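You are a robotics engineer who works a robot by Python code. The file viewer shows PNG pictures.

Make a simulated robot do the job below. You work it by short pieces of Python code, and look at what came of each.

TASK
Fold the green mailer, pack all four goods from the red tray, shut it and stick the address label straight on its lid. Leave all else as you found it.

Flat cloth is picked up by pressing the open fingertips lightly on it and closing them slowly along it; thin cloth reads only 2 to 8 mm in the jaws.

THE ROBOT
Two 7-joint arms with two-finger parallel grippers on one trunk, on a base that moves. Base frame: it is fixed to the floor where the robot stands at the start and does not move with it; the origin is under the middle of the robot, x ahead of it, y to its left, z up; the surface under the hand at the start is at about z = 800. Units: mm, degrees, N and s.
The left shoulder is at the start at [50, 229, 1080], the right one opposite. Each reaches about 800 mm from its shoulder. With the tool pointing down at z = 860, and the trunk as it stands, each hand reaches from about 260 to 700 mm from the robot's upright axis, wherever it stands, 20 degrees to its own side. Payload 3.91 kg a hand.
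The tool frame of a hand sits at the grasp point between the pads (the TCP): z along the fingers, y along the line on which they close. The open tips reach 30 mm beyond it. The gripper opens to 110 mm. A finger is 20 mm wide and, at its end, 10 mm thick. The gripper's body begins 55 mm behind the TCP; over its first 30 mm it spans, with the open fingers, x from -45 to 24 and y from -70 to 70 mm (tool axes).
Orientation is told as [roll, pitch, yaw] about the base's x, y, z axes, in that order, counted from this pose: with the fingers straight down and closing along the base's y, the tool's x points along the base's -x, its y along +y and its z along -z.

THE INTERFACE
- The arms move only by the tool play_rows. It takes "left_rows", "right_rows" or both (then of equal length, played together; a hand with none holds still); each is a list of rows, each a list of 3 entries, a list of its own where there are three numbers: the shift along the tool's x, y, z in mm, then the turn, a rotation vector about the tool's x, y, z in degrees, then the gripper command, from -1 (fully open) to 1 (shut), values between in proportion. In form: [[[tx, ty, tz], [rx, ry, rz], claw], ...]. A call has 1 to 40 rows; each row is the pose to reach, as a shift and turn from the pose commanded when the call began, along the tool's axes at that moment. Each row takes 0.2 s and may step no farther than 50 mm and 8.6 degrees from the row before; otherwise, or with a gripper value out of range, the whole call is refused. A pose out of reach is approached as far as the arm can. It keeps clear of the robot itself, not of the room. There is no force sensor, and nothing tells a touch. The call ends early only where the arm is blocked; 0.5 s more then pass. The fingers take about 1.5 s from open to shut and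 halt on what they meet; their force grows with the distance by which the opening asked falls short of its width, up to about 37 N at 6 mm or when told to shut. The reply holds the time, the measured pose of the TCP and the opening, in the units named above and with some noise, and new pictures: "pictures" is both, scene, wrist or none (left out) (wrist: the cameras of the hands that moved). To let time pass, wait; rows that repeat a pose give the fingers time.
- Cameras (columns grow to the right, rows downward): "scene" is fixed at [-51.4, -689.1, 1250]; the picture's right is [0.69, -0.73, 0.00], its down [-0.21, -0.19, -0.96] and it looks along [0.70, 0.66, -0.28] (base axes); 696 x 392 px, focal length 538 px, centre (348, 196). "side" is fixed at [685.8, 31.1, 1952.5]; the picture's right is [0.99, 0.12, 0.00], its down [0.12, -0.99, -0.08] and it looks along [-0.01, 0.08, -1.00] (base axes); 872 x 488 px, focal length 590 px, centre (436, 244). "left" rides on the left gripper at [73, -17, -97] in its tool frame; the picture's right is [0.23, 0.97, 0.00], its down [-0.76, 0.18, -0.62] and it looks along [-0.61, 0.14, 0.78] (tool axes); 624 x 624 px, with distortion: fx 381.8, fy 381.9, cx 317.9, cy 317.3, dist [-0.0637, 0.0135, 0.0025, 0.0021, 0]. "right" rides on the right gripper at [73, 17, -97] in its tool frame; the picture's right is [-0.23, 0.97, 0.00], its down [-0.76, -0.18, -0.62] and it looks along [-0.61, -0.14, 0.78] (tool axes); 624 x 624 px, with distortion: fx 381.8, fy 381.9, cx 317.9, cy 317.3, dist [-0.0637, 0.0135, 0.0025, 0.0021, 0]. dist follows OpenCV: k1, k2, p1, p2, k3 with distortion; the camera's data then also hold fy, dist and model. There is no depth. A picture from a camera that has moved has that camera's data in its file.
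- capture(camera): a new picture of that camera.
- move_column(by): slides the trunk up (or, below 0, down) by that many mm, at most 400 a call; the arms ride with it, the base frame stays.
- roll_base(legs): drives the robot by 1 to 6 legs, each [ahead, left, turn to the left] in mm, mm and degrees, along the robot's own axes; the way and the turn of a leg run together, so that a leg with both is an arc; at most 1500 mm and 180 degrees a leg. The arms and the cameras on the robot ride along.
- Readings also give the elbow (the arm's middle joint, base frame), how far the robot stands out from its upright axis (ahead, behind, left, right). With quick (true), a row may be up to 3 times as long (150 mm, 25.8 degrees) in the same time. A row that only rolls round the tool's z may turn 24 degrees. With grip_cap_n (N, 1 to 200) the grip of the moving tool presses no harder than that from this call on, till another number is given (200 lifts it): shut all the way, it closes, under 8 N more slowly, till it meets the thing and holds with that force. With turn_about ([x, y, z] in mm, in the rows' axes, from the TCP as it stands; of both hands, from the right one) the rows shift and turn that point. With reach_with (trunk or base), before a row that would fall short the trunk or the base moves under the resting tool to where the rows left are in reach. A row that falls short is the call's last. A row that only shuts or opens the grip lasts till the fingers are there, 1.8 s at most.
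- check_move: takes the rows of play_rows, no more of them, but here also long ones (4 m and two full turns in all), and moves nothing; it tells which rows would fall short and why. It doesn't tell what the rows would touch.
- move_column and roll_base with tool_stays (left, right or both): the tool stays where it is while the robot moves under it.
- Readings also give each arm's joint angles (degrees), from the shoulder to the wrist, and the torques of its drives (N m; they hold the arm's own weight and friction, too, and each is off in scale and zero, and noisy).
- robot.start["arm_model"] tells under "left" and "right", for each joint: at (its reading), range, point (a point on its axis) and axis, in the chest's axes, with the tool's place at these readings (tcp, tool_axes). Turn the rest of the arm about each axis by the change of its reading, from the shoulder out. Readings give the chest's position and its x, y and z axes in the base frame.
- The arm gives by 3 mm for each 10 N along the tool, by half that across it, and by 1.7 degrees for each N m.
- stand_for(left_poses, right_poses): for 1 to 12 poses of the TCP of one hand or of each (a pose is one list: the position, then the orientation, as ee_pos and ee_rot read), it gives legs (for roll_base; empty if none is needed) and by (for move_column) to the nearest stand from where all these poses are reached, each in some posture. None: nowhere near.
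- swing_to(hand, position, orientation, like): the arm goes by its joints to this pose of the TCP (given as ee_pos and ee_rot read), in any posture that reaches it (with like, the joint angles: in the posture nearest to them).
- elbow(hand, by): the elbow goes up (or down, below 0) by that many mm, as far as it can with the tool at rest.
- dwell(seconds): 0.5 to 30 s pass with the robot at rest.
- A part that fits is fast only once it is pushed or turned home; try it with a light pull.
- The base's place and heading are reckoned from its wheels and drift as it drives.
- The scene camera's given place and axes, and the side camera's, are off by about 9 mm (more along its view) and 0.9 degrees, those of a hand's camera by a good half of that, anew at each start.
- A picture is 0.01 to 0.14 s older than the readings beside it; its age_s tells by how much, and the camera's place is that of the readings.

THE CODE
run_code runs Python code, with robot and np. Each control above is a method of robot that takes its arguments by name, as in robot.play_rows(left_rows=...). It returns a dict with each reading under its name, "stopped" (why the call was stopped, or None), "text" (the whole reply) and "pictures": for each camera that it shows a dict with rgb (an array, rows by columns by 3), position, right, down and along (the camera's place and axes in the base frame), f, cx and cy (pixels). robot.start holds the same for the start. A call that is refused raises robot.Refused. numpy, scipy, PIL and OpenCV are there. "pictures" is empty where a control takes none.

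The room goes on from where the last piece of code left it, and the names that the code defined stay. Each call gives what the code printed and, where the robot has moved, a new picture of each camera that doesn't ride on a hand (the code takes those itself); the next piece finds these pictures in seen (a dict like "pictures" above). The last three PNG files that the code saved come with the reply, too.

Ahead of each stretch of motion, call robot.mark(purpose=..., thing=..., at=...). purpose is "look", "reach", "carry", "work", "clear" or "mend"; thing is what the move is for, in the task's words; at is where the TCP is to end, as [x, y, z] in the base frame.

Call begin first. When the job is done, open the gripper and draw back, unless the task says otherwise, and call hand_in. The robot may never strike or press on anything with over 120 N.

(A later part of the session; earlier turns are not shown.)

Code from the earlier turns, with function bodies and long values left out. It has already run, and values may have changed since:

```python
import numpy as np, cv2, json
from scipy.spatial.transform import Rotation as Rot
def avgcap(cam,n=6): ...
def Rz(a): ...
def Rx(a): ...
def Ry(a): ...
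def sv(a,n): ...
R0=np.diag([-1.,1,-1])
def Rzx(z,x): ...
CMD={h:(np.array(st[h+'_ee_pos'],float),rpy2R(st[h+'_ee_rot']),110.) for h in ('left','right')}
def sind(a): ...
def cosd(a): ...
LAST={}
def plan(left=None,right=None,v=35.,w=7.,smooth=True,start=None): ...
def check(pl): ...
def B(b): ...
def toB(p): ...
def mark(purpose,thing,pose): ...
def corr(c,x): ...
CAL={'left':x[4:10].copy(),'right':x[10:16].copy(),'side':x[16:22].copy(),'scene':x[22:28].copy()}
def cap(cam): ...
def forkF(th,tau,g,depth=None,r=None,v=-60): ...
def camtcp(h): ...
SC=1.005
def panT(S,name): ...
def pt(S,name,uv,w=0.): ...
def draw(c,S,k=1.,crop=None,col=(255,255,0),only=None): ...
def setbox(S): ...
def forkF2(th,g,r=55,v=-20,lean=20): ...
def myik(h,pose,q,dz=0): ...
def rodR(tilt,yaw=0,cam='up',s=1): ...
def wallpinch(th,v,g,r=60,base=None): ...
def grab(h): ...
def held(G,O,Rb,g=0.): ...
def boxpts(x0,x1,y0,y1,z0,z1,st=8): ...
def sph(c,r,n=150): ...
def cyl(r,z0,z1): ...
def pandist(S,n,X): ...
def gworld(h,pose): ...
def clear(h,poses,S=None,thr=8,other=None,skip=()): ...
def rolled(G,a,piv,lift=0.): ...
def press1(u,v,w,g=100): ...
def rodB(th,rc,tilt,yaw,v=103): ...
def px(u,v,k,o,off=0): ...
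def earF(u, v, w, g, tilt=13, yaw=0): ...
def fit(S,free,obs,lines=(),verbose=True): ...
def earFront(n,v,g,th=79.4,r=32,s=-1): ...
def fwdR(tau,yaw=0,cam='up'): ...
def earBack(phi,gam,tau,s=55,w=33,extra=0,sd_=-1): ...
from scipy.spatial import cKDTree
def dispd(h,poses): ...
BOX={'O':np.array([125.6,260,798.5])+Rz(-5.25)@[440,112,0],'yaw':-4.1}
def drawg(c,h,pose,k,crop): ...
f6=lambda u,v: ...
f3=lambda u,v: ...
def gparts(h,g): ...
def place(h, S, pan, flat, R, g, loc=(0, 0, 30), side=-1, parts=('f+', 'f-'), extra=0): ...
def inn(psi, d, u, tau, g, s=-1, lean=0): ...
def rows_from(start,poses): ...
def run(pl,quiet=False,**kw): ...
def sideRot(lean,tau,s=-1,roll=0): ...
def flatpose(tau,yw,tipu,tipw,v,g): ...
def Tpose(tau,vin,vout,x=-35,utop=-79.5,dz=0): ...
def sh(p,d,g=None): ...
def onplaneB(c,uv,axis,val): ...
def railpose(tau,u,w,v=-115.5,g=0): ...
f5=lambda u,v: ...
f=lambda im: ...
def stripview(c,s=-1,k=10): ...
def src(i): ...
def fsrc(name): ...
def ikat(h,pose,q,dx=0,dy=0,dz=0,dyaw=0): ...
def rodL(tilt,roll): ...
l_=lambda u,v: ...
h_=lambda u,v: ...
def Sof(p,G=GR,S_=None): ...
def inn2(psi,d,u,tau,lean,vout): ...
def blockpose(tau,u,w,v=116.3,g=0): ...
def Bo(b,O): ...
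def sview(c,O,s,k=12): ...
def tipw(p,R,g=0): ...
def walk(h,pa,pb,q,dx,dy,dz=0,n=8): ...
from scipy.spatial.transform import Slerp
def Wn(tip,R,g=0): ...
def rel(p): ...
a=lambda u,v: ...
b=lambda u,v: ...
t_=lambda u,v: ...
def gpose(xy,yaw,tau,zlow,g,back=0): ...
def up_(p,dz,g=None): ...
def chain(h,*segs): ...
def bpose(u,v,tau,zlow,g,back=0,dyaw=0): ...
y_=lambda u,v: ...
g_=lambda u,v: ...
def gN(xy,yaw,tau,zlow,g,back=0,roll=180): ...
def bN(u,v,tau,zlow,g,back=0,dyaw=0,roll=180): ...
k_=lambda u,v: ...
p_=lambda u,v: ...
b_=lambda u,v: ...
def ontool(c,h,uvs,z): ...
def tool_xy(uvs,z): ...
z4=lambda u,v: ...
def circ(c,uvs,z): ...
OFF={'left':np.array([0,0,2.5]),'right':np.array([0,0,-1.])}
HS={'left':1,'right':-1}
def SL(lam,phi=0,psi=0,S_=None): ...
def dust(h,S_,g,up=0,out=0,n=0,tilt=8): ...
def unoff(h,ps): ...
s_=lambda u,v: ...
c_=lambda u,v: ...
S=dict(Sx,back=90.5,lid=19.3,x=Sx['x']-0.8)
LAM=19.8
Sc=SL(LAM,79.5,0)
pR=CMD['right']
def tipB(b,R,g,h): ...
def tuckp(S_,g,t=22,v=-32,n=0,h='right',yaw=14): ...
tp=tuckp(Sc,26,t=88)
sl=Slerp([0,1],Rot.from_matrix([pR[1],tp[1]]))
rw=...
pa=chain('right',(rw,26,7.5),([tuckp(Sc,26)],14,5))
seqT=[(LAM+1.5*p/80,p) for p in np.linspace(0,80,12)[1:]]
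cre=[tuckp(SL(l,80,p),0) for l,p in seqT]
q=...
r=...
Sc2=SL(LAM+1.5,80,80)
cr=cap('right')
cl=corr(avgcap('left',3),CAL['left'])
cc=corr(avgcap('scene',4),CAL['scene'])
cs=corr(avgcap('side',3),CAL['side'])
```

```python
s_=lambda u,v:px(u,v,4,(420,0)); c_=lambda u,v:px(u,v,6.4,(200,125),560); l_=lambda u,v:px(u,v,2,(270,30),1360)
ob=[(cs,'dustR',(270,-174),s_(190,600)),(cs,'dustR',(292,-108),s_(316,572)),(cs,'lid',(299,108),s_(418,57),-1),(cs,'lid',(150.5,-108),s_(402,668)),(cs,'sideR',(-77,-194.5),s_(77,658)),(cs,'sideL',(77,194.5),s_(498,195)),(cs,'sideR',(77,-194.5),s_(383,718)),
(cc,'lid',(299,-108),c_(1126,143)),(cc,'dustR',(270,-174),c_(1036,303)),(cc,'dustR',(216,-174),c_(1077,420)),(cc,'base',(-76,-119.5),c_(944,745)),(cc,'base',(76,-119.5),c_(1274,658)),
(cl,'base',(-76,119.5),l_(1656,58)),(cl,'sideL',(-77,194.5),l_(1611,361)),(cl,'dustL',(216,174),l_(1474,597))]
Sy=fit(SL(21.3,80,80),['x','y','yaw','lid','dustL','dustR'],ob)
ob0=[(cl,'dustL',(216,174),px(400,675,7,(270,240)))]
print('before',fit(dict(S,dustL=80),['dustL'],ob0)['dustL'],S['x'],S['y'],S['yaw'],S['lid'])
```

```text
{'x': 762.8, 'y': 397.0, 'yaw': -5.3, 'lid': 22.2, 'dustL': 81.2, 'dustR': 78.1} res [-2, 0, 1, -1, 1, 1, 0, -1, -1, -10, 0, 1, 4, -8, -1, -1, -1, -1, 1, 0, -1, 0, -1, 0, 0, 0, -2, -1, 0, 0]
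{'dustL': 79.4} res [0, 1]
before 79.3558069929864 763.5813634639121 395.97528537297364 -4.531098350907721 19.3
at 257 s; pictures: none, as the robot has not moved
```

```python
S=dict(Sy,yaw=-5.1,lid=21.9); setbox(S); L2=22.4
def dustD(S_,g,up=0,out=0,tilt=37): return dust('left',S_,g,up=7+up,out=out,tilt=tilt)
Sd=SL(L2,81,80)
lw=[dustD(Sd,26,up=8,out=58,tilt=34),dustD(Sd,26,up=14,out=26),dustD(Sd,26)]
pa=plan(left=lw,v=14,w=5)['left']
pinL=[dustD(SL(L2,85,80),14),dustD(SL(L2,89,80),0),dustD(SL(L2,92,80),0),dustD(SL(L2,92,80),0)]
print(len(pa),clear('left',unoff('left',pa),Sd,12,other=CMD['right']))
# right hand: rigid rotation about the lid hinge and the tuck hinge from where it is now
Gt=(lambda Rp,t:(Rp.T@(CMD['right'][0]-OFF['right']-t),Rp.T@CMD['right'][1]))(*panT(Sd,'tuck'))
def tuckh(S_,g=0,slide=0,n=0):
    Rp,t=panT(S_,'tuck'); R=Rp@Gt[1]; return (t+Rp@Gt[0]+OFF['right']-R[:,2]*slide+Rp[:,2]*n,R,float(g))
seqC=[(l,80-(l-L2)*1.25) for l in np.linspace(L2,44,9)[1:]]
plC={'left':[dustD(SL(l,92,p),0) for l,p in seqC],'right':[tuckh(SL(l,92,p)) for l,p in seqC]}
for (l,p),a_,b_ in list(zip(seqC,plC['left'],plC['right']))[::2]+[(seqC[-1],plC['left'][-1],plC['right'][-1])]:
    print(round(l),round(p),clear('left',unoff('left',[(a_[0],a_[1],2.7)]),SL(l,92,p),22,other=b_))
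assert check({'left':pa+pinL+plC['left'],'right':[CMD['right']]*(len(pa)+4)+plC['right']})
```

```text
10 f+/dustL 12@7[7-9]; f-/dustL 12@9[7-9]
25 77 f+/dustL 0@0[0-0]; f-/tuck 18@0[0-0]; f-/dustL 0@0[0-0]; body/tuck 14@0[0-0]
30 70 f+/dustL 0@0[0-0]; f-/dustL 0@0[0-0]; body/tuck 13@0[0-0]
36 63 f+/dustL 0@0[0-0]; f-/dustL 0@0[0-0]; body/tuck 9@0[0-0]
41 56 f+/dustL 0@0[0-0]; f-/dustL 0@0[0-0]; body/tuck 8@0[0-0]
44 53 f+/sideL 20@0[0-0]; f+/stripL 19@0[0-0]; f+/inL 19@0[0-0]; f+/dustL 0@0[0-0]; f-/stripL 21@0[0-0]; f-/inL 21@0[0-0]; f-/dustL 0@0[0-0]; body/tuck 10@0[0-0]
at 257 s; pictures: scene, side
```

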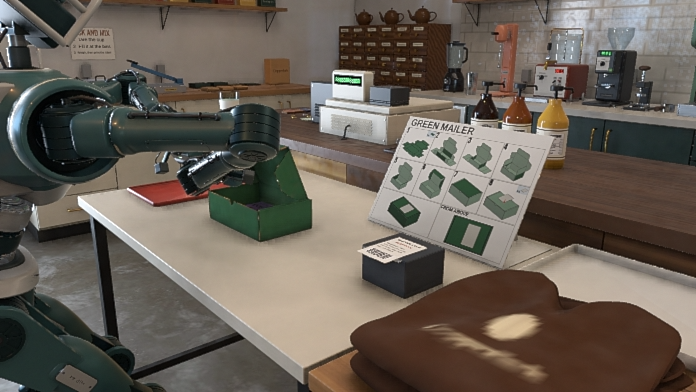

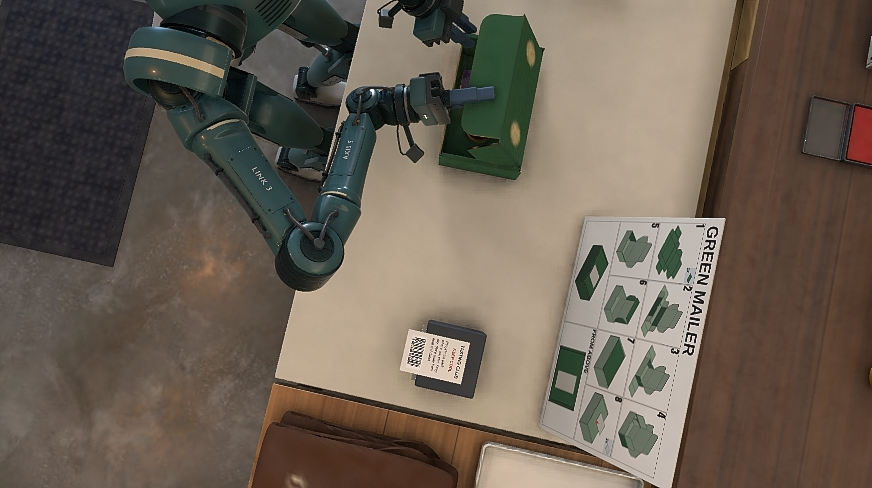

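```python
mark('reach','green mailer: left dust flap',pa[-1])
r=run({'left':pa},quiet=True)
mark('work','green mailer: lid',plC['left'][-1])
r=run({'left':pinL+plC['left'][:3],'right':[CMD['right']]*4+plC['right'][:3]})
S1_=dict(SL(seqC[2][0],92,seqC[2][1]),dustR=85)
cl=cap('left'); cc=corr(avgcap('scene',4),CAL['scene']); cs=corr(avgcap('side',3),CAL['side'])
sv(np.hstack([f(draw(cs,S1_,4,(420,0,560,200))),f(draw(cc,S1_,6.4,(200,125,325,250))),f(draw(cl,S1_,800/624,(150,0,624,624)))]),'g.png')
```

```text
t 261.1
  left box [-39.3 107.4 144.4] err [ 0.7  1.2 -0.8] rot [ 0.1 -0.1  0.1] gap 1.8 q [96, 15, -114, 123, 21, -98, 119] tau [16.01, -0.04, 8.14, 0.72, -1.23, -0.19, 0.09]
  right box [-45.8 -41.1 199.3] err [ 0.8 -0.5  2.2] rot [ 0.  -0.4  0.2] gap 2.3 q [92, 46, -126, 135, -38, -85, 24] tau [9.07, -0.43, 3.89, 2.55, -0.15, -0.26, 0.08]
at 261 s; pictures: scene, side, g.png
```

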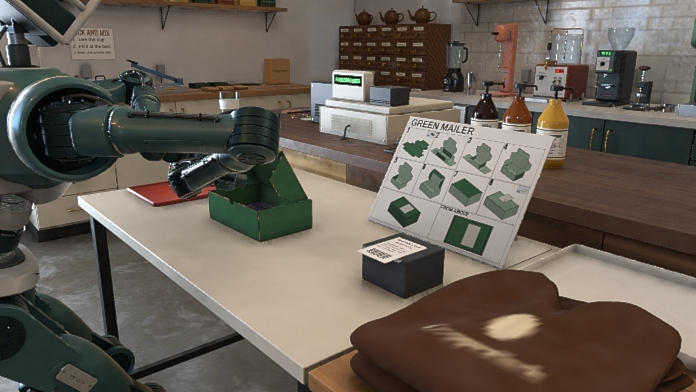

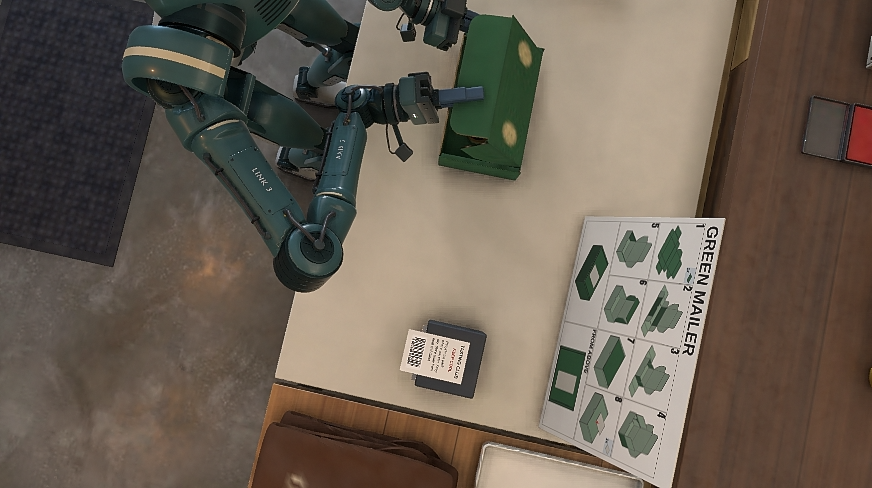

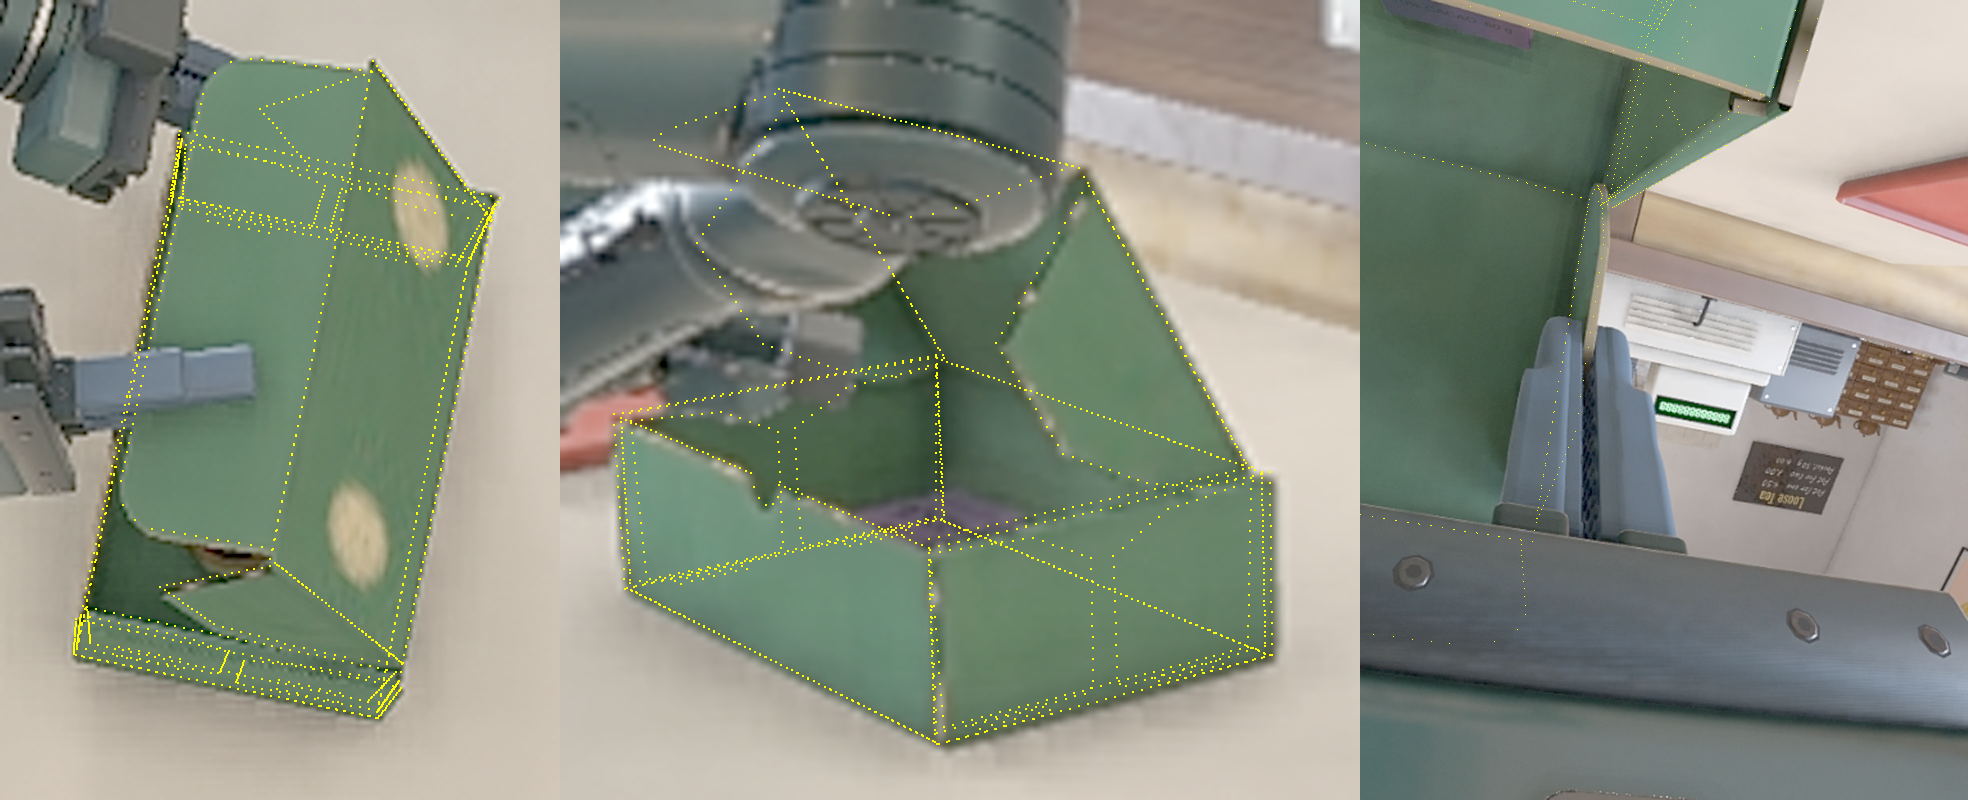

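```python
r=run({h:plC[h][3:] for h in plC})
S1_=dict(SL(44,92,seqC[-1][1]),dustR=86)
cl=cap('left'); cc=corr(avgcap('scene',4),CAL['scene']); cs=corr(avgcap('side',3),CAL['side'])
sv(np.hstack([f(draw(cs,S1_,4,(420,0,560,200))),f(draw(cc,S1_,6.4,(200,125,325,250))),f(draw(cl,S1_,800/624,(150,0,624,624)))]),'g.png')
```

```text
t 263.1
  left box [-52.1 107.2 115.3] err [-0.   1.  -1.1] rot [ 0.1 -0.2 -0. ] gap 1.8 q [90, 10, -124, 121, 3, -109, 126] tau [18.17, 0.4, 8.53, 1.29, -1.24, -0.65, 0.13]
  right box [-72.5 -41.3 181.2] err [ 2.4 -0.7  2.5] rot [ 0.1 -0.8  0.3] gap 2.3 q [85, 47, -124, 139, -40, -87, 20] tau [7.67, 0.17, 2.7, 2.99, 0.24, 0.0, 0.13]
at 263 s; pictures: scene, side, g.png
```

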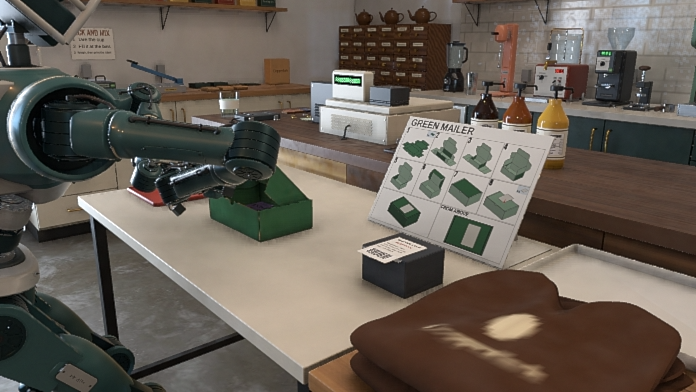

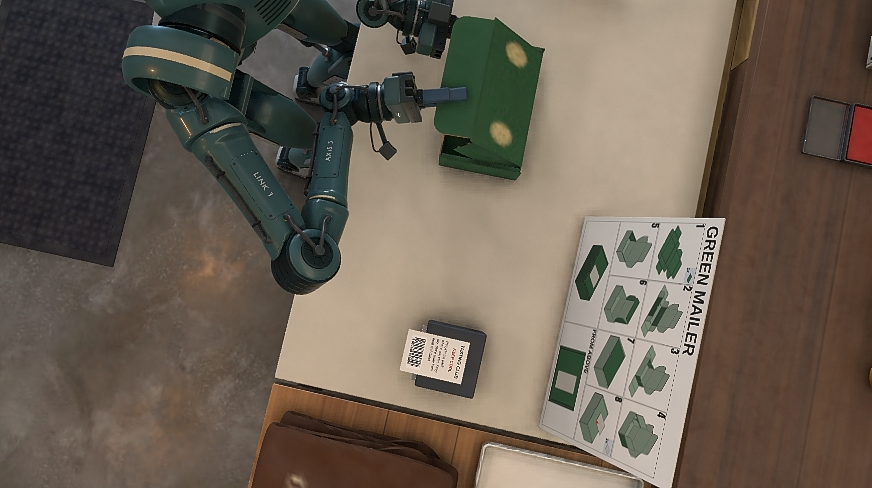

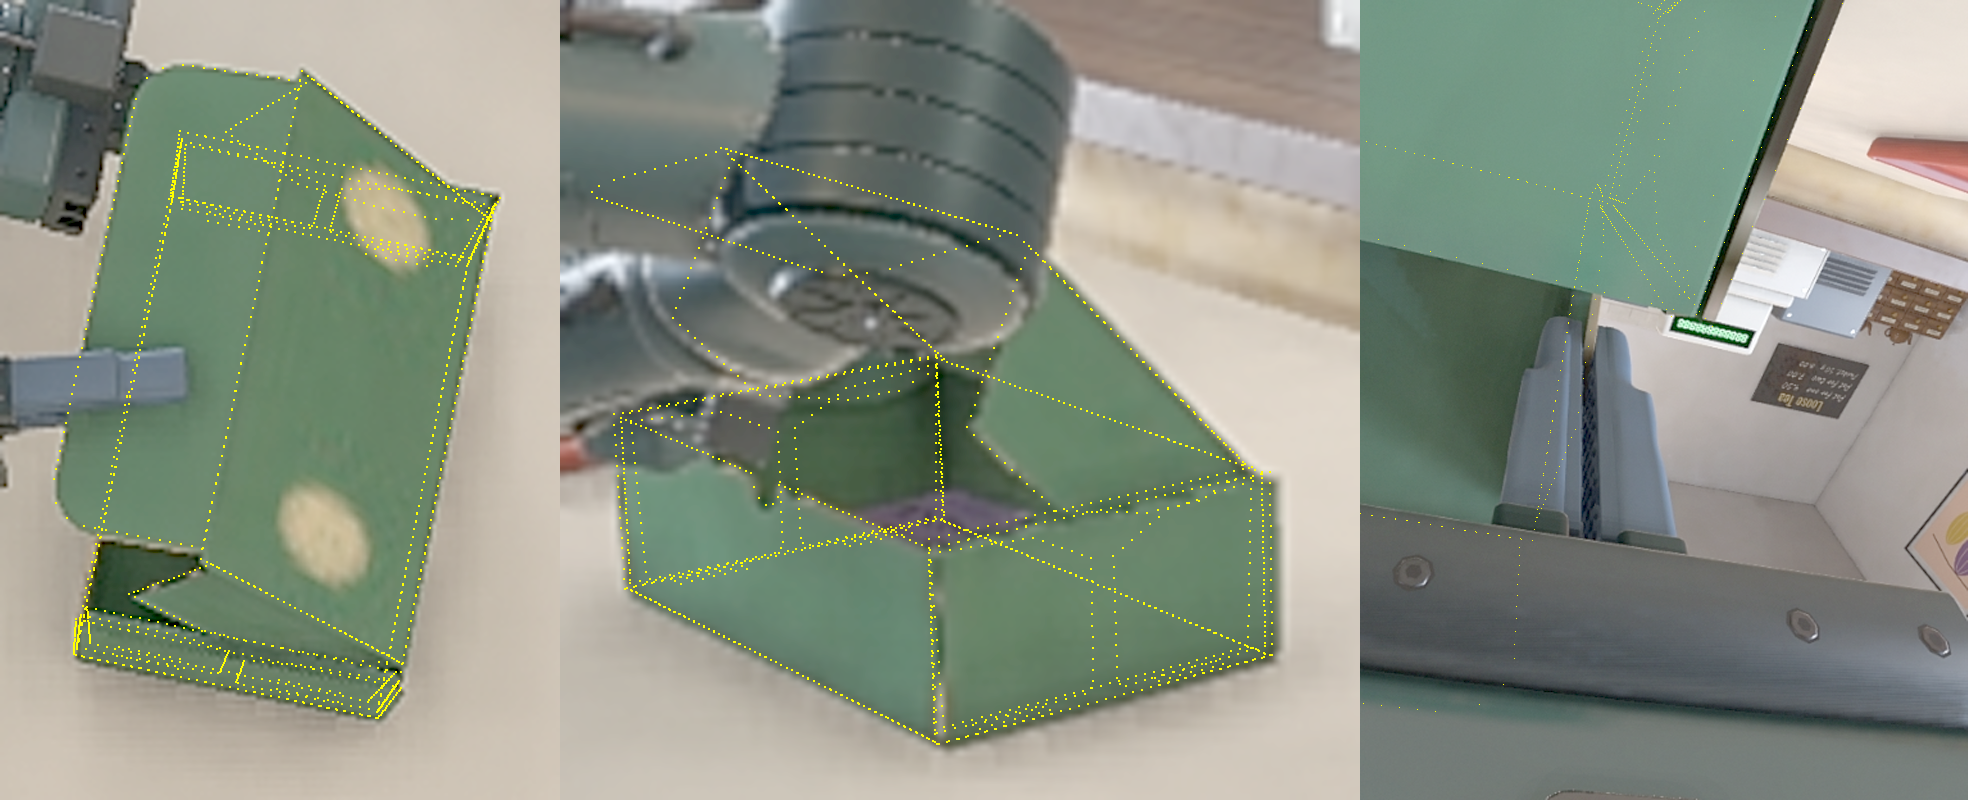

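```python
Sold=dict(S); p44=seqC[-1][1]
unb=[tuckh(SL(44,86,p)) for p in np.linspace(p44,39,4)[1:]]
Rel_=tuckh(SL(44,86,39),22)
exL=[dustD(SL(44,92,p44),17),dustD(SL(44,92,p44),17,up=31,out=24,tilt=35)]
S['x'],S['y']=B((1.8,0,0))[:2]; setbox(S)
Se=SL(44,86,39)
TIPV=np.array([[a_,b_,29.] for a_ in (-10,10) for b_ in (-8,8)])
def roll_path(h,states,Rs,pan,flat,gap0=0.,extra=None):
    out=[]; anchor=None; vi=None
    for i,(S_,R) in enumerate(zip(states,Rs)):
        Rw=Rz(BOX['yaw'])@R; Rp,t=panT(S_,pan); n=-Rp[:,2]
        j=int(np.argmin((TIPV@Rw.T)@n))
        if anchor is None: anchor=Rp.T@(pt(S_,pan,flat)-t); vi=j
        elif j!=vi:
            d=Rp.T@(Rw@(TIPV[j]-TIPV[vi])); anchor=anchor+[d[0],d[1],0]; vi=j
        e=0 if extra is None else extra[i]
        out.append((t+Rp@anchor+n*(1.6-e)-Rw@TIPV[vi]+OFF[h],Rw,gap0))
    return out,anchor/SC
RLp=Rx(-16)@R0
print(np.round(RLp[:,2],2),np.round(RLp[:,0],2))
def RR(dip,yaw): return Rzx(Rz(yaw)@[cosd(dip),0,-sind(dip)],Rz(yaw)@[0,-1,0])
seqP=[(44+(p-39)*0.04,p) for p in np.linspace(39,109,13)]+[(l,109) for l in np.linspace(46.8,69,8)[1:]]
StP=[SL(l,87,p) for l,p in seqP]
dips=np.interp(np.arange(len(seqP)),[0,12,19],[48,46,34])
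pushR,an=roll_path('right',StP,[RR(d,30) for d in dips],'tuck',(299+57,-42)); print(an)
pushL,anl=roll_path('left',StP,[RLp]*len(StP),'lid',(150.5+84,52)); print(anl)
print('tuck tip',[np.round(toB(pt(s_,'tuck',(367,0)))[[0,2]]).tolist() for s_ in StP[12:]])
sl=Slerp([0,1],Rot.from_matrix([exL[1][1],pushL[0][1]]))
Yw=Rz(-22)
lw=[exL[1],tipB((-72,146,126),Rz(-14)@sl(0.15).as_matrix(),12,'left'),tipB((-45,186,165),Rz(-16)@sl(0.45).as_matrix(),0,'left'),tipB((15,160,190),Rz(-6)@sl(0.8).as_matrix(),0,'left'),tipB((42,88,168),sl(0.97).as_matrix(),0,'left'),sh(pushL[0],(7,2,9))]
paL=[exL[0]]*2+plan(left=lw[:1],v=13,start=dict(CMD,left=exL[0]))['left']
paL+=plan(left=lw[1:],v=26,w=7.5,start=dict(CMD,left=lw[0]))['left']+[sh(pushL[0],(3,1,4)),pushL[0]]
nx=6
paR=[CMD['right']]*nx+unb; paR+=[unb[-1]]*(len(paL)-len(paR))
Ss=[SL(44,86,p44)]*nx+[SL(44,86,p) for p in np.linspace(p44,39,4)[1:]]; Ss+=[Se]*(len(paL)-len(Ss))
print(len(paL),check({'left':paL,'right':paR}),clear('left',unoff('left',paL),Ss,10,other=unb[-1]))
Rp,_=panT(Se,'tuck')
def tk(t,v,n,R,g): return tipw(pt(Se,'tuck',(299+t,v))-Rp[:,2]*n+OFF['right'],Rz(BOX['yaw'])@R,float(g))
rw=[tk(52,-52,0,RR(7,28),22),tk(82,-66,2,RR(10,38),22),tk(88,-62,26,RR(30,36),4),tk(62,-50,26,RR(45,31),0),sh(pushR[0],(0,0,5))]
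pbR=[Rel_]*2+plan(right=rw,v=14,w=6,start=dict(CMD,right=Rel_))['right']+[pushR[0]]
print(len(pbR),clear('right',unoff('right',pbR[1:]),Se,8,other=pushL[0]))
print(clear('right',unoff('right',pushR),StP,12),min(cKDTree(np.vstack(list(gworld('left',a_).values()))).query(np.vstack(list(gworld('right',b_).values())))[0].min() for a_,b_ in zip(pushL,pushR)))
q=np.array(LAST['r']['right_joint angles'])
for i,p in enumerate(unb+pbR+pushR):
    q,e,a_,pts=myik('right',p,q)
    if i%3==0: print(i,np.round(q),round(e),end=' ;')
print(robot.check_move(right_rows=rows_from(CMD['right'],(unb+pbR+pushR[::2])[:40]))['text'])
```

```text
[ 0.  -0.3 -1. ] [-1.  0.  0.]
[331.3 -53.5  -0. ]
[234.5  52.   -0. ]
tuck tip [[-61.0, 117.0], [-63.0, 109.0], [-65.0, 101.0], [-66.0, 94.0], [-66.0, 86.0], [-67.0, 78.0], [-67.0, 70.0], [-66.0, 62.0]]
right 25 right hand would fall short: row 9, 10, 11, 12, 13, 14, 15, 16, 17, 18, 19, 20, 21, 22, 23, 24, 25 (row 9: joint 4 at its end (1 is at the shoulder); short by 4.0 mm and 4.0 degrees; the last pose is in reach with the trunk moved by 50.0 mm; with reach_with the robot looks for a place from which the rows are in reach)
25 False f+/dustL 0@3[0-6]; f+/lid -1@24[23-24]; f-/lid 1@24[23-24]
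17 f+/tuck -1@15[14-15]; f-/tuck 6@15[15-15]
f+/tuck -1@5[0-19]; f-/tuck -1@18[0-19]; f+/front 5@19[19-19] 87.45786585463135
0 [ 52.  53. -84. 141. -34. -72.  -2.] 0 ;3 [ 35.  48. -58. 144. -15. -70. -21.] 4 ;6 [ 25.  56. -48. 144. -10. -57. -24.] 27 ;9 [ 16.  81. -38. 144. -10. -31. -10.] 58 ;12 [ 34.  83. -35. 144.  42. -40. -40.] 70 ;15 [ 70.  65. -53. 144.  65. -71. -43.] 7 ;18 [ 90.  59. -75. 136.  69. -72. -40.] 0 ;21 [ 89.  59. -76. 137.  67. -71. -39.] 0 ;24 [ 84.  60. -76. 138.  63. -70. -38.] 0 ;27 [ 80.  60. -75. 138.  59. -69. -39.] 0 ;30 [ 76.  59. -74. 136.  56. -68. -40.] 0 ;33 [ 71.  60. -72. 137.  50. -66. -40.] 0 ;36 [ 58.  62. -68. 140.  37. -61. -38.] 0 ;39 [ 43.  63. -63. 141.  23. -56. -36.] 0 ;right hand would fall short: row 3, 4, 5, 6, 7, 8, 9, 10, 11, 12, 13, 14, 15, 16, 17, 18, 19, 20, 21, 22, 23, 24, 25 (row 3: joint 4 at its end (1 is at the shoulder); short by 4.0 mm and 4.0 degrees; another posture of the arm reaches the last pose; with reach_with the robot looks for a place from which the rows are in reach)
at 263 s; pictures: scene, side
```

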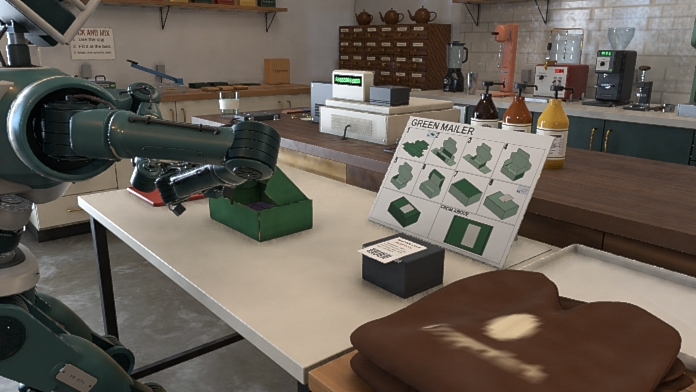

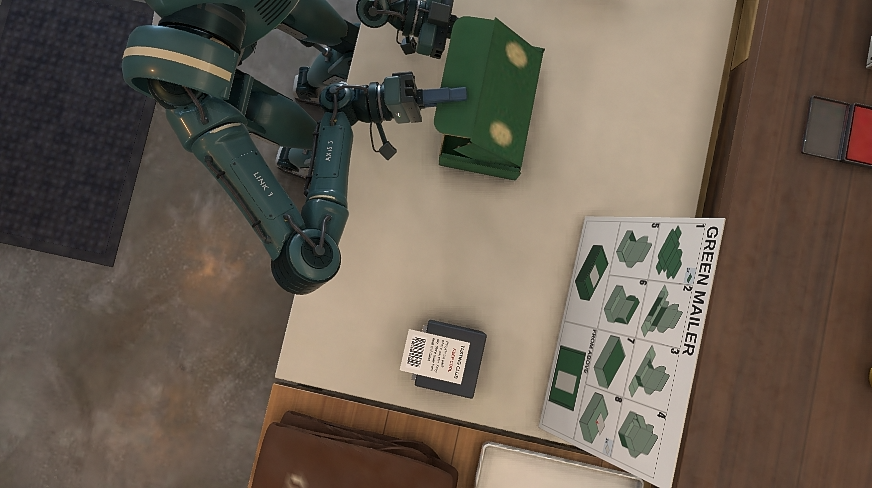

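```python
DZ=130
rw=[tk(54,-46,0,RR(7,22),22),tk(82,-56,2,RR(12,28),22),tk(88,-55,26,RR(32,26),4),tk(62,-46,26,RR(45,22),0)]
pushR,an=roll_path('right',StP,[RR(d,20) for d in dips],'tuck',(299+57,-36)); print(an)
rw.append(sh(pushR[0],(0,0,5)))
pbR=[Rel_]*2+plan(right=rw,v=14,w=6,start=dict(CMD,right=Rel_))['right']+[pushR[0]]
print(len(pbR),clear('right',unoff('right',pbR[1:]),Se,8,other=pushL[0]))
print(clear('right',unoff('right',pushR),StP,12),min(cKDTree(np.vstack(list(gworld('left',a_).values()))).query(np.vstack(list(gworld('right',b_).values())))[0].min() for a_,b_ in zip(pushL,pushR)))
q=np.array(LAST['r']['right_joint angles'])
for dz in np.linspace(0,DZ,5): q,e,a_,pts=myik('right',CMD['right'],q,dz)
for i,p in enumerate(unb+pbR+pushR):
    q,e,a_,pts=myik('right',p,q,DZ)
    if i%3==0: print(i,np.round(q),round(e),end=' ;')
lout=tipB((-74,172,108),Rz(-12)@sl(0.15).as_matrix(),6,'left')
paL=[exL[0]]*2+plan(left=[exL[1],tipB((-74,130,114),Rz(-6)@sl(0.08).as_matrix(),12,'left'),lout],v=16,w=5,start=dict(CMD,left=exL[0]))['left']
print('\n',len(paL),check({'left':paL}),clear('left',unoff('left',paL),SL(44,86,p44),10,other=CMD['right']))
lup=up_(lout,DZ); print(clear('left',unoff('left',[up_(lout,z) for z in np.linspace(0,DZ,8)]),SL(44,86,p44),16,other=CMD['right']))
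lw=[tipB((-5,150,215),Rz(-8)@sl(0.65).as_matrix(),0,'left'),tipB((40,86,172),sl(0.96).as_matrix(),0,'left'),sh(pushL[0],(7,2,9))]
pbL=plan(left=lw,v=26,w=7.5,start=dict(CMD,left=lup))['left']+[sh(pushL[0],(3,1,4)),pushL[0]]
print(len(pbL),clear('left',unoff('left',pbL),Se,10,other=unb[-1]))
StC=[SL(l,87,100) for l in (69,75,81,86,91.5)]
closeL,_=roll_path('left',StC,[RLp]*5,'lid',(150.5+84,52))
q=np.array(LAST['r']['left_joint angles'])
for p in paL: q,e,a_,pts=myik('left',p,q)
for i,p in enumerate(pbL+pushL[12:]+closeL):
    q,e,a_,pts=myik('left',p,q,DZ)
    if i%4==0: print(i,np.round(q),round(e),end=' ;')
```

```text
[333.8 -50.8  -0. ]
16 f+/tuck -1@14[13-14]; f-/tuck 6@14[14-14]
f+/tuck -1@5[0-19]; f-/tuck -1@13[0-19]; f+/front 2@19[18-19]; f-/front 11@19[19-19] 79.22768356254808
0 [  9.  43. -57. 123. -62. -48.   2.] 0 ;3 [  9.  43. -52. 129. -42. -49. -14.] 0 ;6 [  4.  48. -50. 132. -43. -44. -12.] 0 ;9 [  3.  63. -51. 139. -41. -38.  -7.] 0 ;12 [ 22.  65. -53. 144.   2. -55. -29.] 36 ;15 [ 49.  54. -63. 142.  32. -77. -32.] 0 ;18 [ 60.  53. -76. 137.  33. -76. -26.] 0 ;21 [ 58.  53. -76. 137.  30. -75. -26.] 0 ;24 [ 52.  52. -74. 136.  26. -73. -28.] 0 ;27 [ 47.  51. -72. 133.  23. -71. -30.] 0 ;30 [ 44.  50. -69. 131.  22. -70. -32.] 0 ;33 [ 35.  50. -66. 131.  13. -66. -32.] 0 ;36 [ 22.  49. -61. 129.   0. -59. -32.] 0 ;
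 11 True f+/dustL 0@2[0-4]
clear
14 f+/lid -1@13[12-13]; f-/lid 1@13[12-13]
0 [  8.  20. -35. 142.  -8. -80.  34.] 0 ;4 [ 69.  40. -73. 121.  49. -79.  70.] 0 ;8 [ 80.  22. -83.  81.  82. -76.  58.] 0 ;12 [ 77.  11. -82.  67.  85. -77.  55.] 0 ;16 [ 75.  12. -82.  70.  83. -76.  57.] 0 ;20 [ 72.  12. -82.  72.  81. -75.  58.] 0 ;24 [ 70.  12. -82.  73.  78. -74.  59.] 0 ;
at 263 s; pictures: scene, side
```

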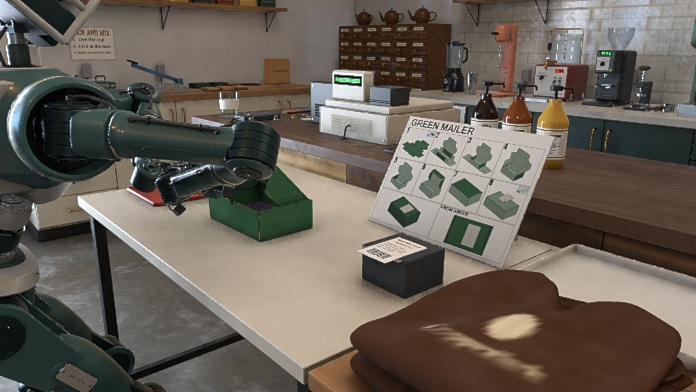

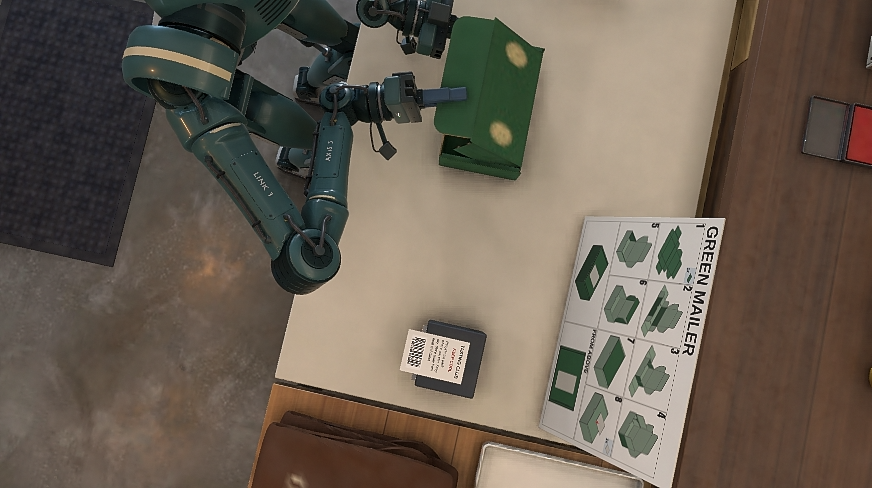

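```python
SH=np.array([75,25,0.]); dW=Rz(BOX['yaw'])@SH
def mv(ps): return [(p[0]+dW,p[1],p[2]) for p in ps]
RLp=Rx(-16)@Ry(-10)@R0; print(np.round(RLp[:,2],2))
pushL,anl=roll_path('left',StP,[RLp]*len(StP),'lid',(150.5+84,52))
closeL,_=roll_path('left',StC,[RLp]*5,'lid',(150.5+84,52))
sl=Slerp([0,1],Rot.from_matrix([exL[1][1],pushL[0][1]]))
lw=[tipB((-72,146,126),Rz(-12)@sl(0.15).as_matrix(),12,'left'),tipB((-45,186,165),Rz(-14)@sl(0.45).as_matrix(),0,'left'),tipB((12,160,190),Rz(-6)@sl(0.8).as_matrix(),0,'left'),tipB((40,88,168),sl(0.97).as_matrix(),0,'left'),sh(pushL[0],(7,2,9))]
paL=[exL[0]]*2+plan(left=[exL[1]],v=13,start=dict(CMD,left=exL[0]))['left']
paL+=plan(left=lw,v=26,w=7.5,start=dict(CMD,left=exL[1]))['left']+[sh(pushL[0],(3,1,4)),pushL[0]]
print(len(paL),clear('left',unoff('left',paL[6:]),Se,10,other=unb[-1]))
print(clear('right',unoff('right',pbR[1:]),Se,8,other=pushL[0]),clear('left',unoff('left',pushL),StP,10),min(cKDTree(np.vstack(list(gworld('left',a_).values()))).query(np.vstack(list(gworld('right',b_).values())))[0].min() for a_,b_ in zip(pushL,pushR)))
print(robot.check_move(right_rows=rows_from(CMD['right'],mv([CMD['right']]+unb+pbR+pushR[::2])[:40]))['text'])
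print(robot.check_move(left_rows=rows_from(CMD['left'],mv(paL+pushL[12::2]+closeL)[:40]))['text'])
for h,ps in (('right',[CMD['right']]+unb+pbR+pushR),('left',paL+pushL[12:]+closeL)):
    q=np.array(LAST['r'][h+'_joint angles']); Q=[]
    for p in mv(ps): q,e,a_,pts=myik(h,p,q); Q.append(np.r_[q,e])
    print(h,np.round(np.min(Q,0)),np.round(np.max(Q,0)))
```

```text
[ 0.2 -0.3 -0.9]
24 f+/dustL 7@0[0-0]; f+/lid -1@17[16-17]; f-/lid 1@17[16-17]
f+/tuck -1@14[13-14]; f-/tuck 6@14[14-14] f+/lid -1@19[0-19]; f-/lid 1@0[0-19] 66.86346580314756
every row is in reach
every row is in reach
right [ 34.  38. -85. 120. -36. -75. -36.   0.] [ 95.  56. -48. 142.  63. -52.   3.   0.]
left [ 16.   9. -83.  56. -40. -86.  39.   0.] [ 94.  47. -36. 132.  90. -71.  87.   0.]
at 263 s; pictures: scene, side
```

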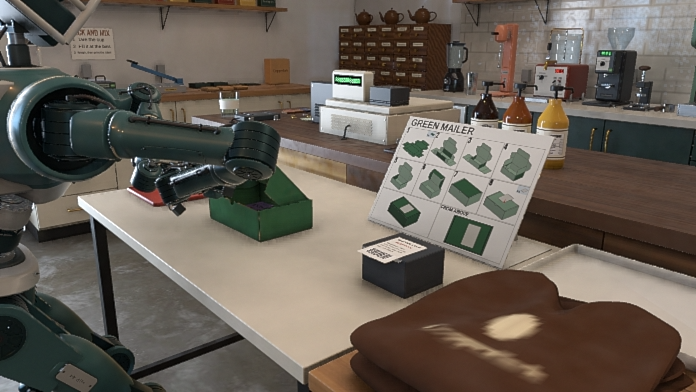

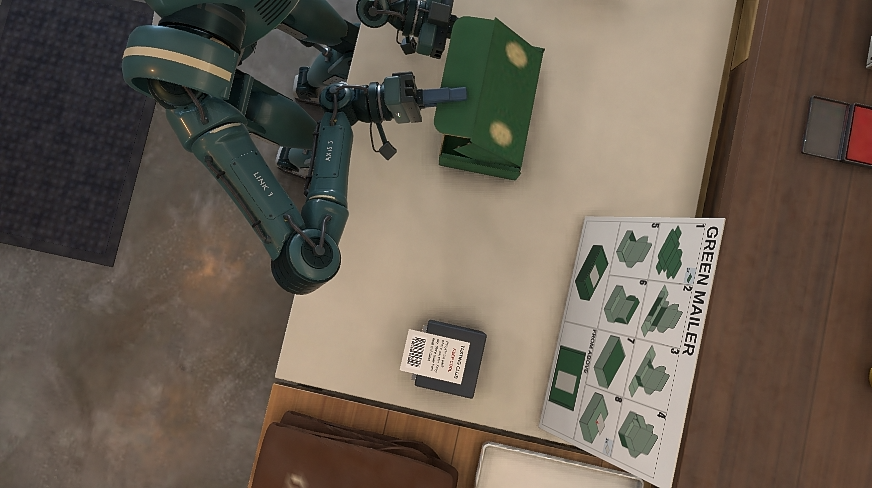

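```python
SH=np.array([85,25,0.]); dW=Rz(BOX['yaw'])@SH
ts=[0.06,0.2,0.4,0.6,0.8,0.94,1.0]
pl={h:[(CMD[h][0]+dW*t+[0,0,0.5*np.sin(np.pi*t)],CMD[h][1],0.) for t in ts] for h in HS}
mark('carry','green mailer',pl['right'][-1])
r=run(pl)
paL,unb,pbR,pushL,pushR,closeL=[mv(x) for x in (paL,unb,pbR,pushL,pushR,closeL)]
S['x']+=dW[0]; S['y']+=dW[1]; setbox(S)
L_=paL[:-2]; R_=[CMD['right']]*7+unb; R_+=[unb[-1]]*(len(L_)-len(R_))
assert check({'left':L_,'right':R_})
mark('reach','green mailer: lid',paL[-1])
r=run({'left':L_,'right':R_})
Se=SL(44,86,39)
cl=cap('left'); cr=cap('right'); cc=corr(avgcap('scene',4),CAL['scene']); cs=corr(avgcap('side',3),CAL['side'])
sv(np.hstack([f(draw(cs,Se,4,(460,0,610,200))),f(draw(cc,Se,6.4,(225,115,350,240)))]),'g.png')
sv(np.hstack([f(draw(cl,Se)),f(draw(cr,Se))]),'h.png')
```

```text
t 264.9
  left box [ 29.4 131.3 116.6] err [-1.7  0.1  0.2] rot [ 0.   0.2 -0. ] gap 1.8 q [94, 16, -126, 110, 2, -91, 126] tau [18.5, -0.37, 8.31, -0.72, -1.28, -0.61, 0.12]
  right box [  7.4 -15.  179.4] err [-0.9  0.6  0.7] rot [ 0.1 -0.9 -0.2] gap 2.3 q [87, 40, -118, 123, -32, -77, 24] tau [8.85, -1.17, 3.84, 1.69, 0.16, 0.18, 0.16]
t 270.0
  left box [ 28.7  54.2 182.3] err [-1.3 -0.7  0.8] rot [-0.3 -0.1  0.1] gap 0.1 q [105, 6, -110, 53, 118, -67, 43] tau [23.19, 0.86, 6.59, -2.02, 0.02, 0.33, 0.08]
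  right box [-77.  -38.1 191.7] err [-0.6  2.5  1.6] rot [-0.  -0.4 -0. ] gap 2.3 q [95, 42, -114, 128, -9, -70, 19] tau [10.21, -0.57, 4.8, 0.92, -0.36, -0.32, 0.13]
at 270 s; pictures: scene, side, g.png, h.png
```

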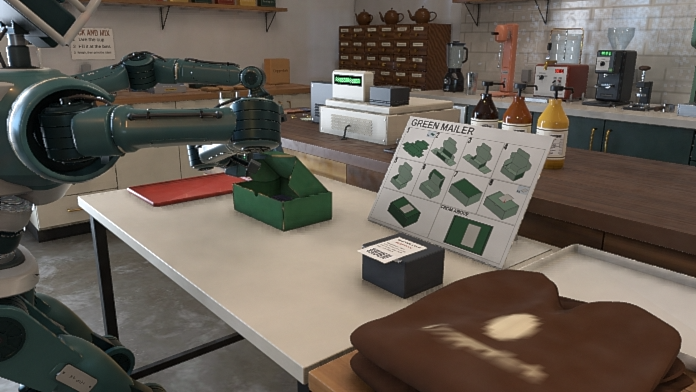

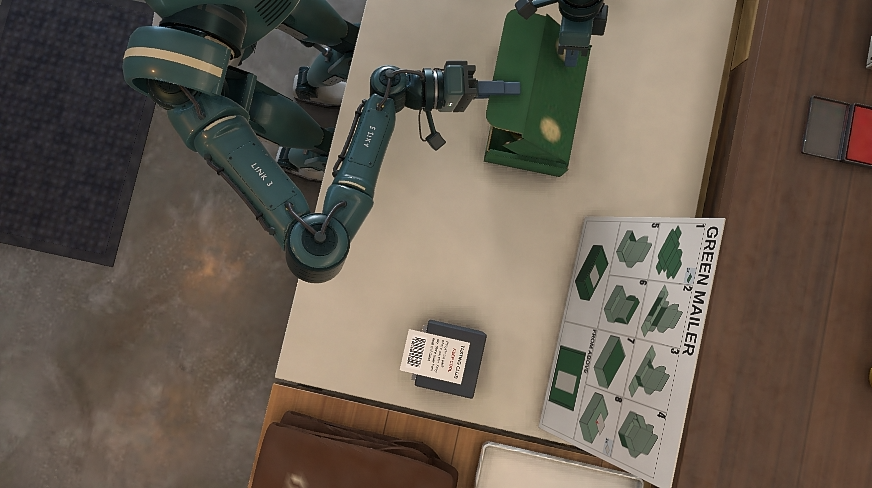

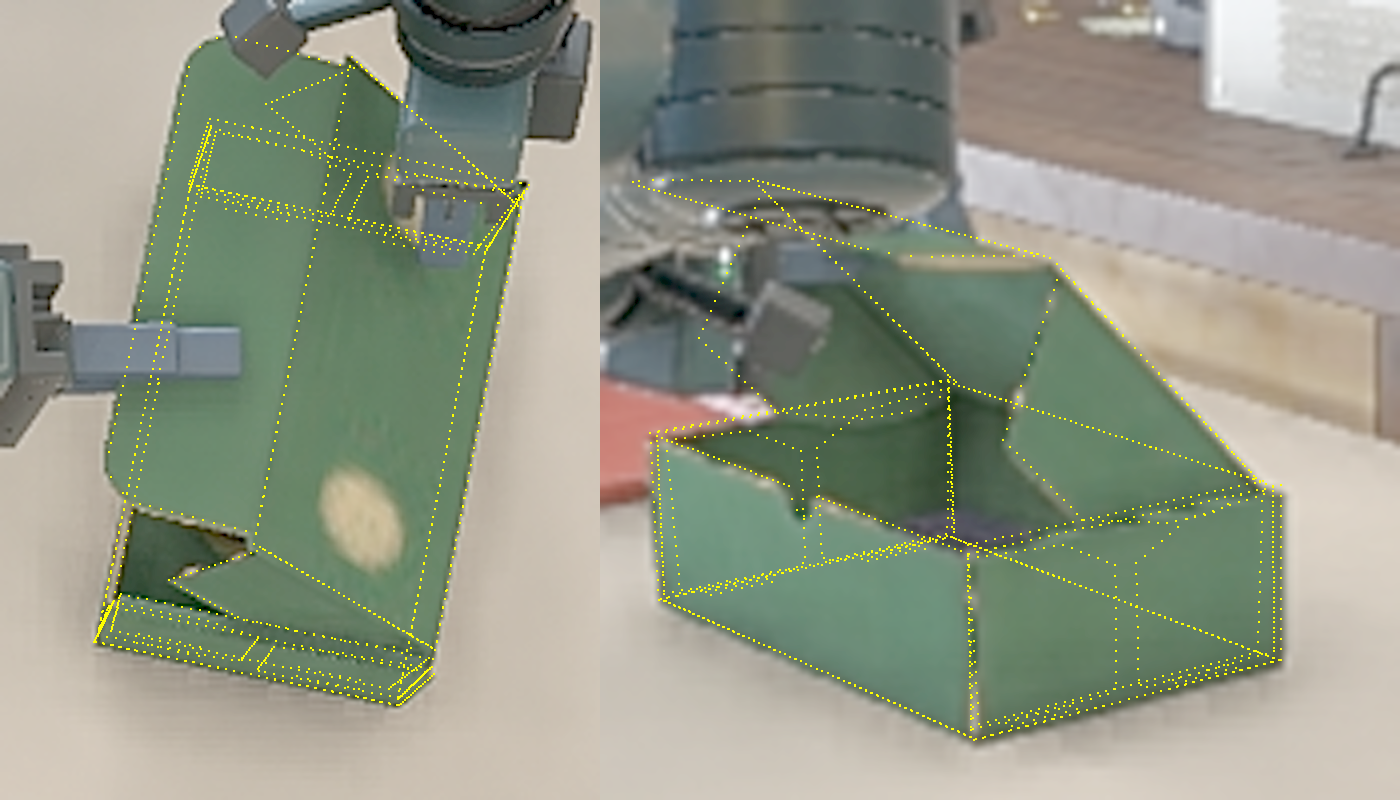

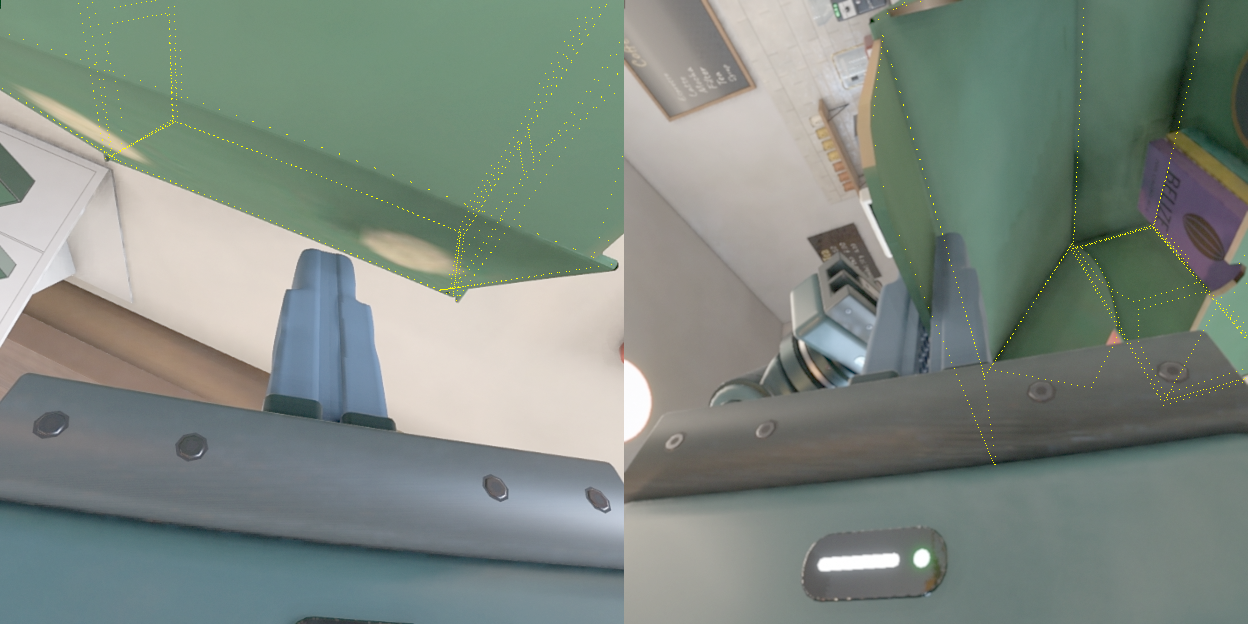

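```python
mark('reach','green mailer: tuck flap',pbR[-1])
L_=paL[-2:]+[paL[-1]]*len(pbR); R_=[CMD['right']]*2+pbR
assert check({'left':L_,'right':R_})
r=run({'left':L_,'right':R_})
cl=cap('left'); cr=cap('right'); cc=corr(avgcap('scene',4),CAL['scene']); cs=corr(avgcap('side',3),CAL['side'])
sv(np.hstack([f(draw(cs,Se,4,(460,0,610,200))),f(draw(cc,Se,6.4,(225,115,350,240)))]),'g.png')
sv(np.hstack([f(draw(cl,Se)),f(draw(cr,Se))]),'h.png')
```

```text
t 274.2
  left box [ 21.2  53.3 174.5] err [-1.8  0.3  2. ] rot [-0.2 -0.2  0.1] gap 0.1 q [105, 7, -110, 56, 117, -66, 45] tau [21.26, 0.51, 6.25, -2.22, 0.06, 0.1, 0.03]
  right box [-93.5 -49.1 219.7] err [0.3 1.  1. ] rot [ 0.1 -0.1 -0.1] gap 0.0 q [131, 37, -126, 120, 72, -46, -18] tau [10.48, -1.36, 4.87, -1.56, -0.58, -0.03, 0.11]
at 274 s; pictures: scene, side, g.png, h.png
```

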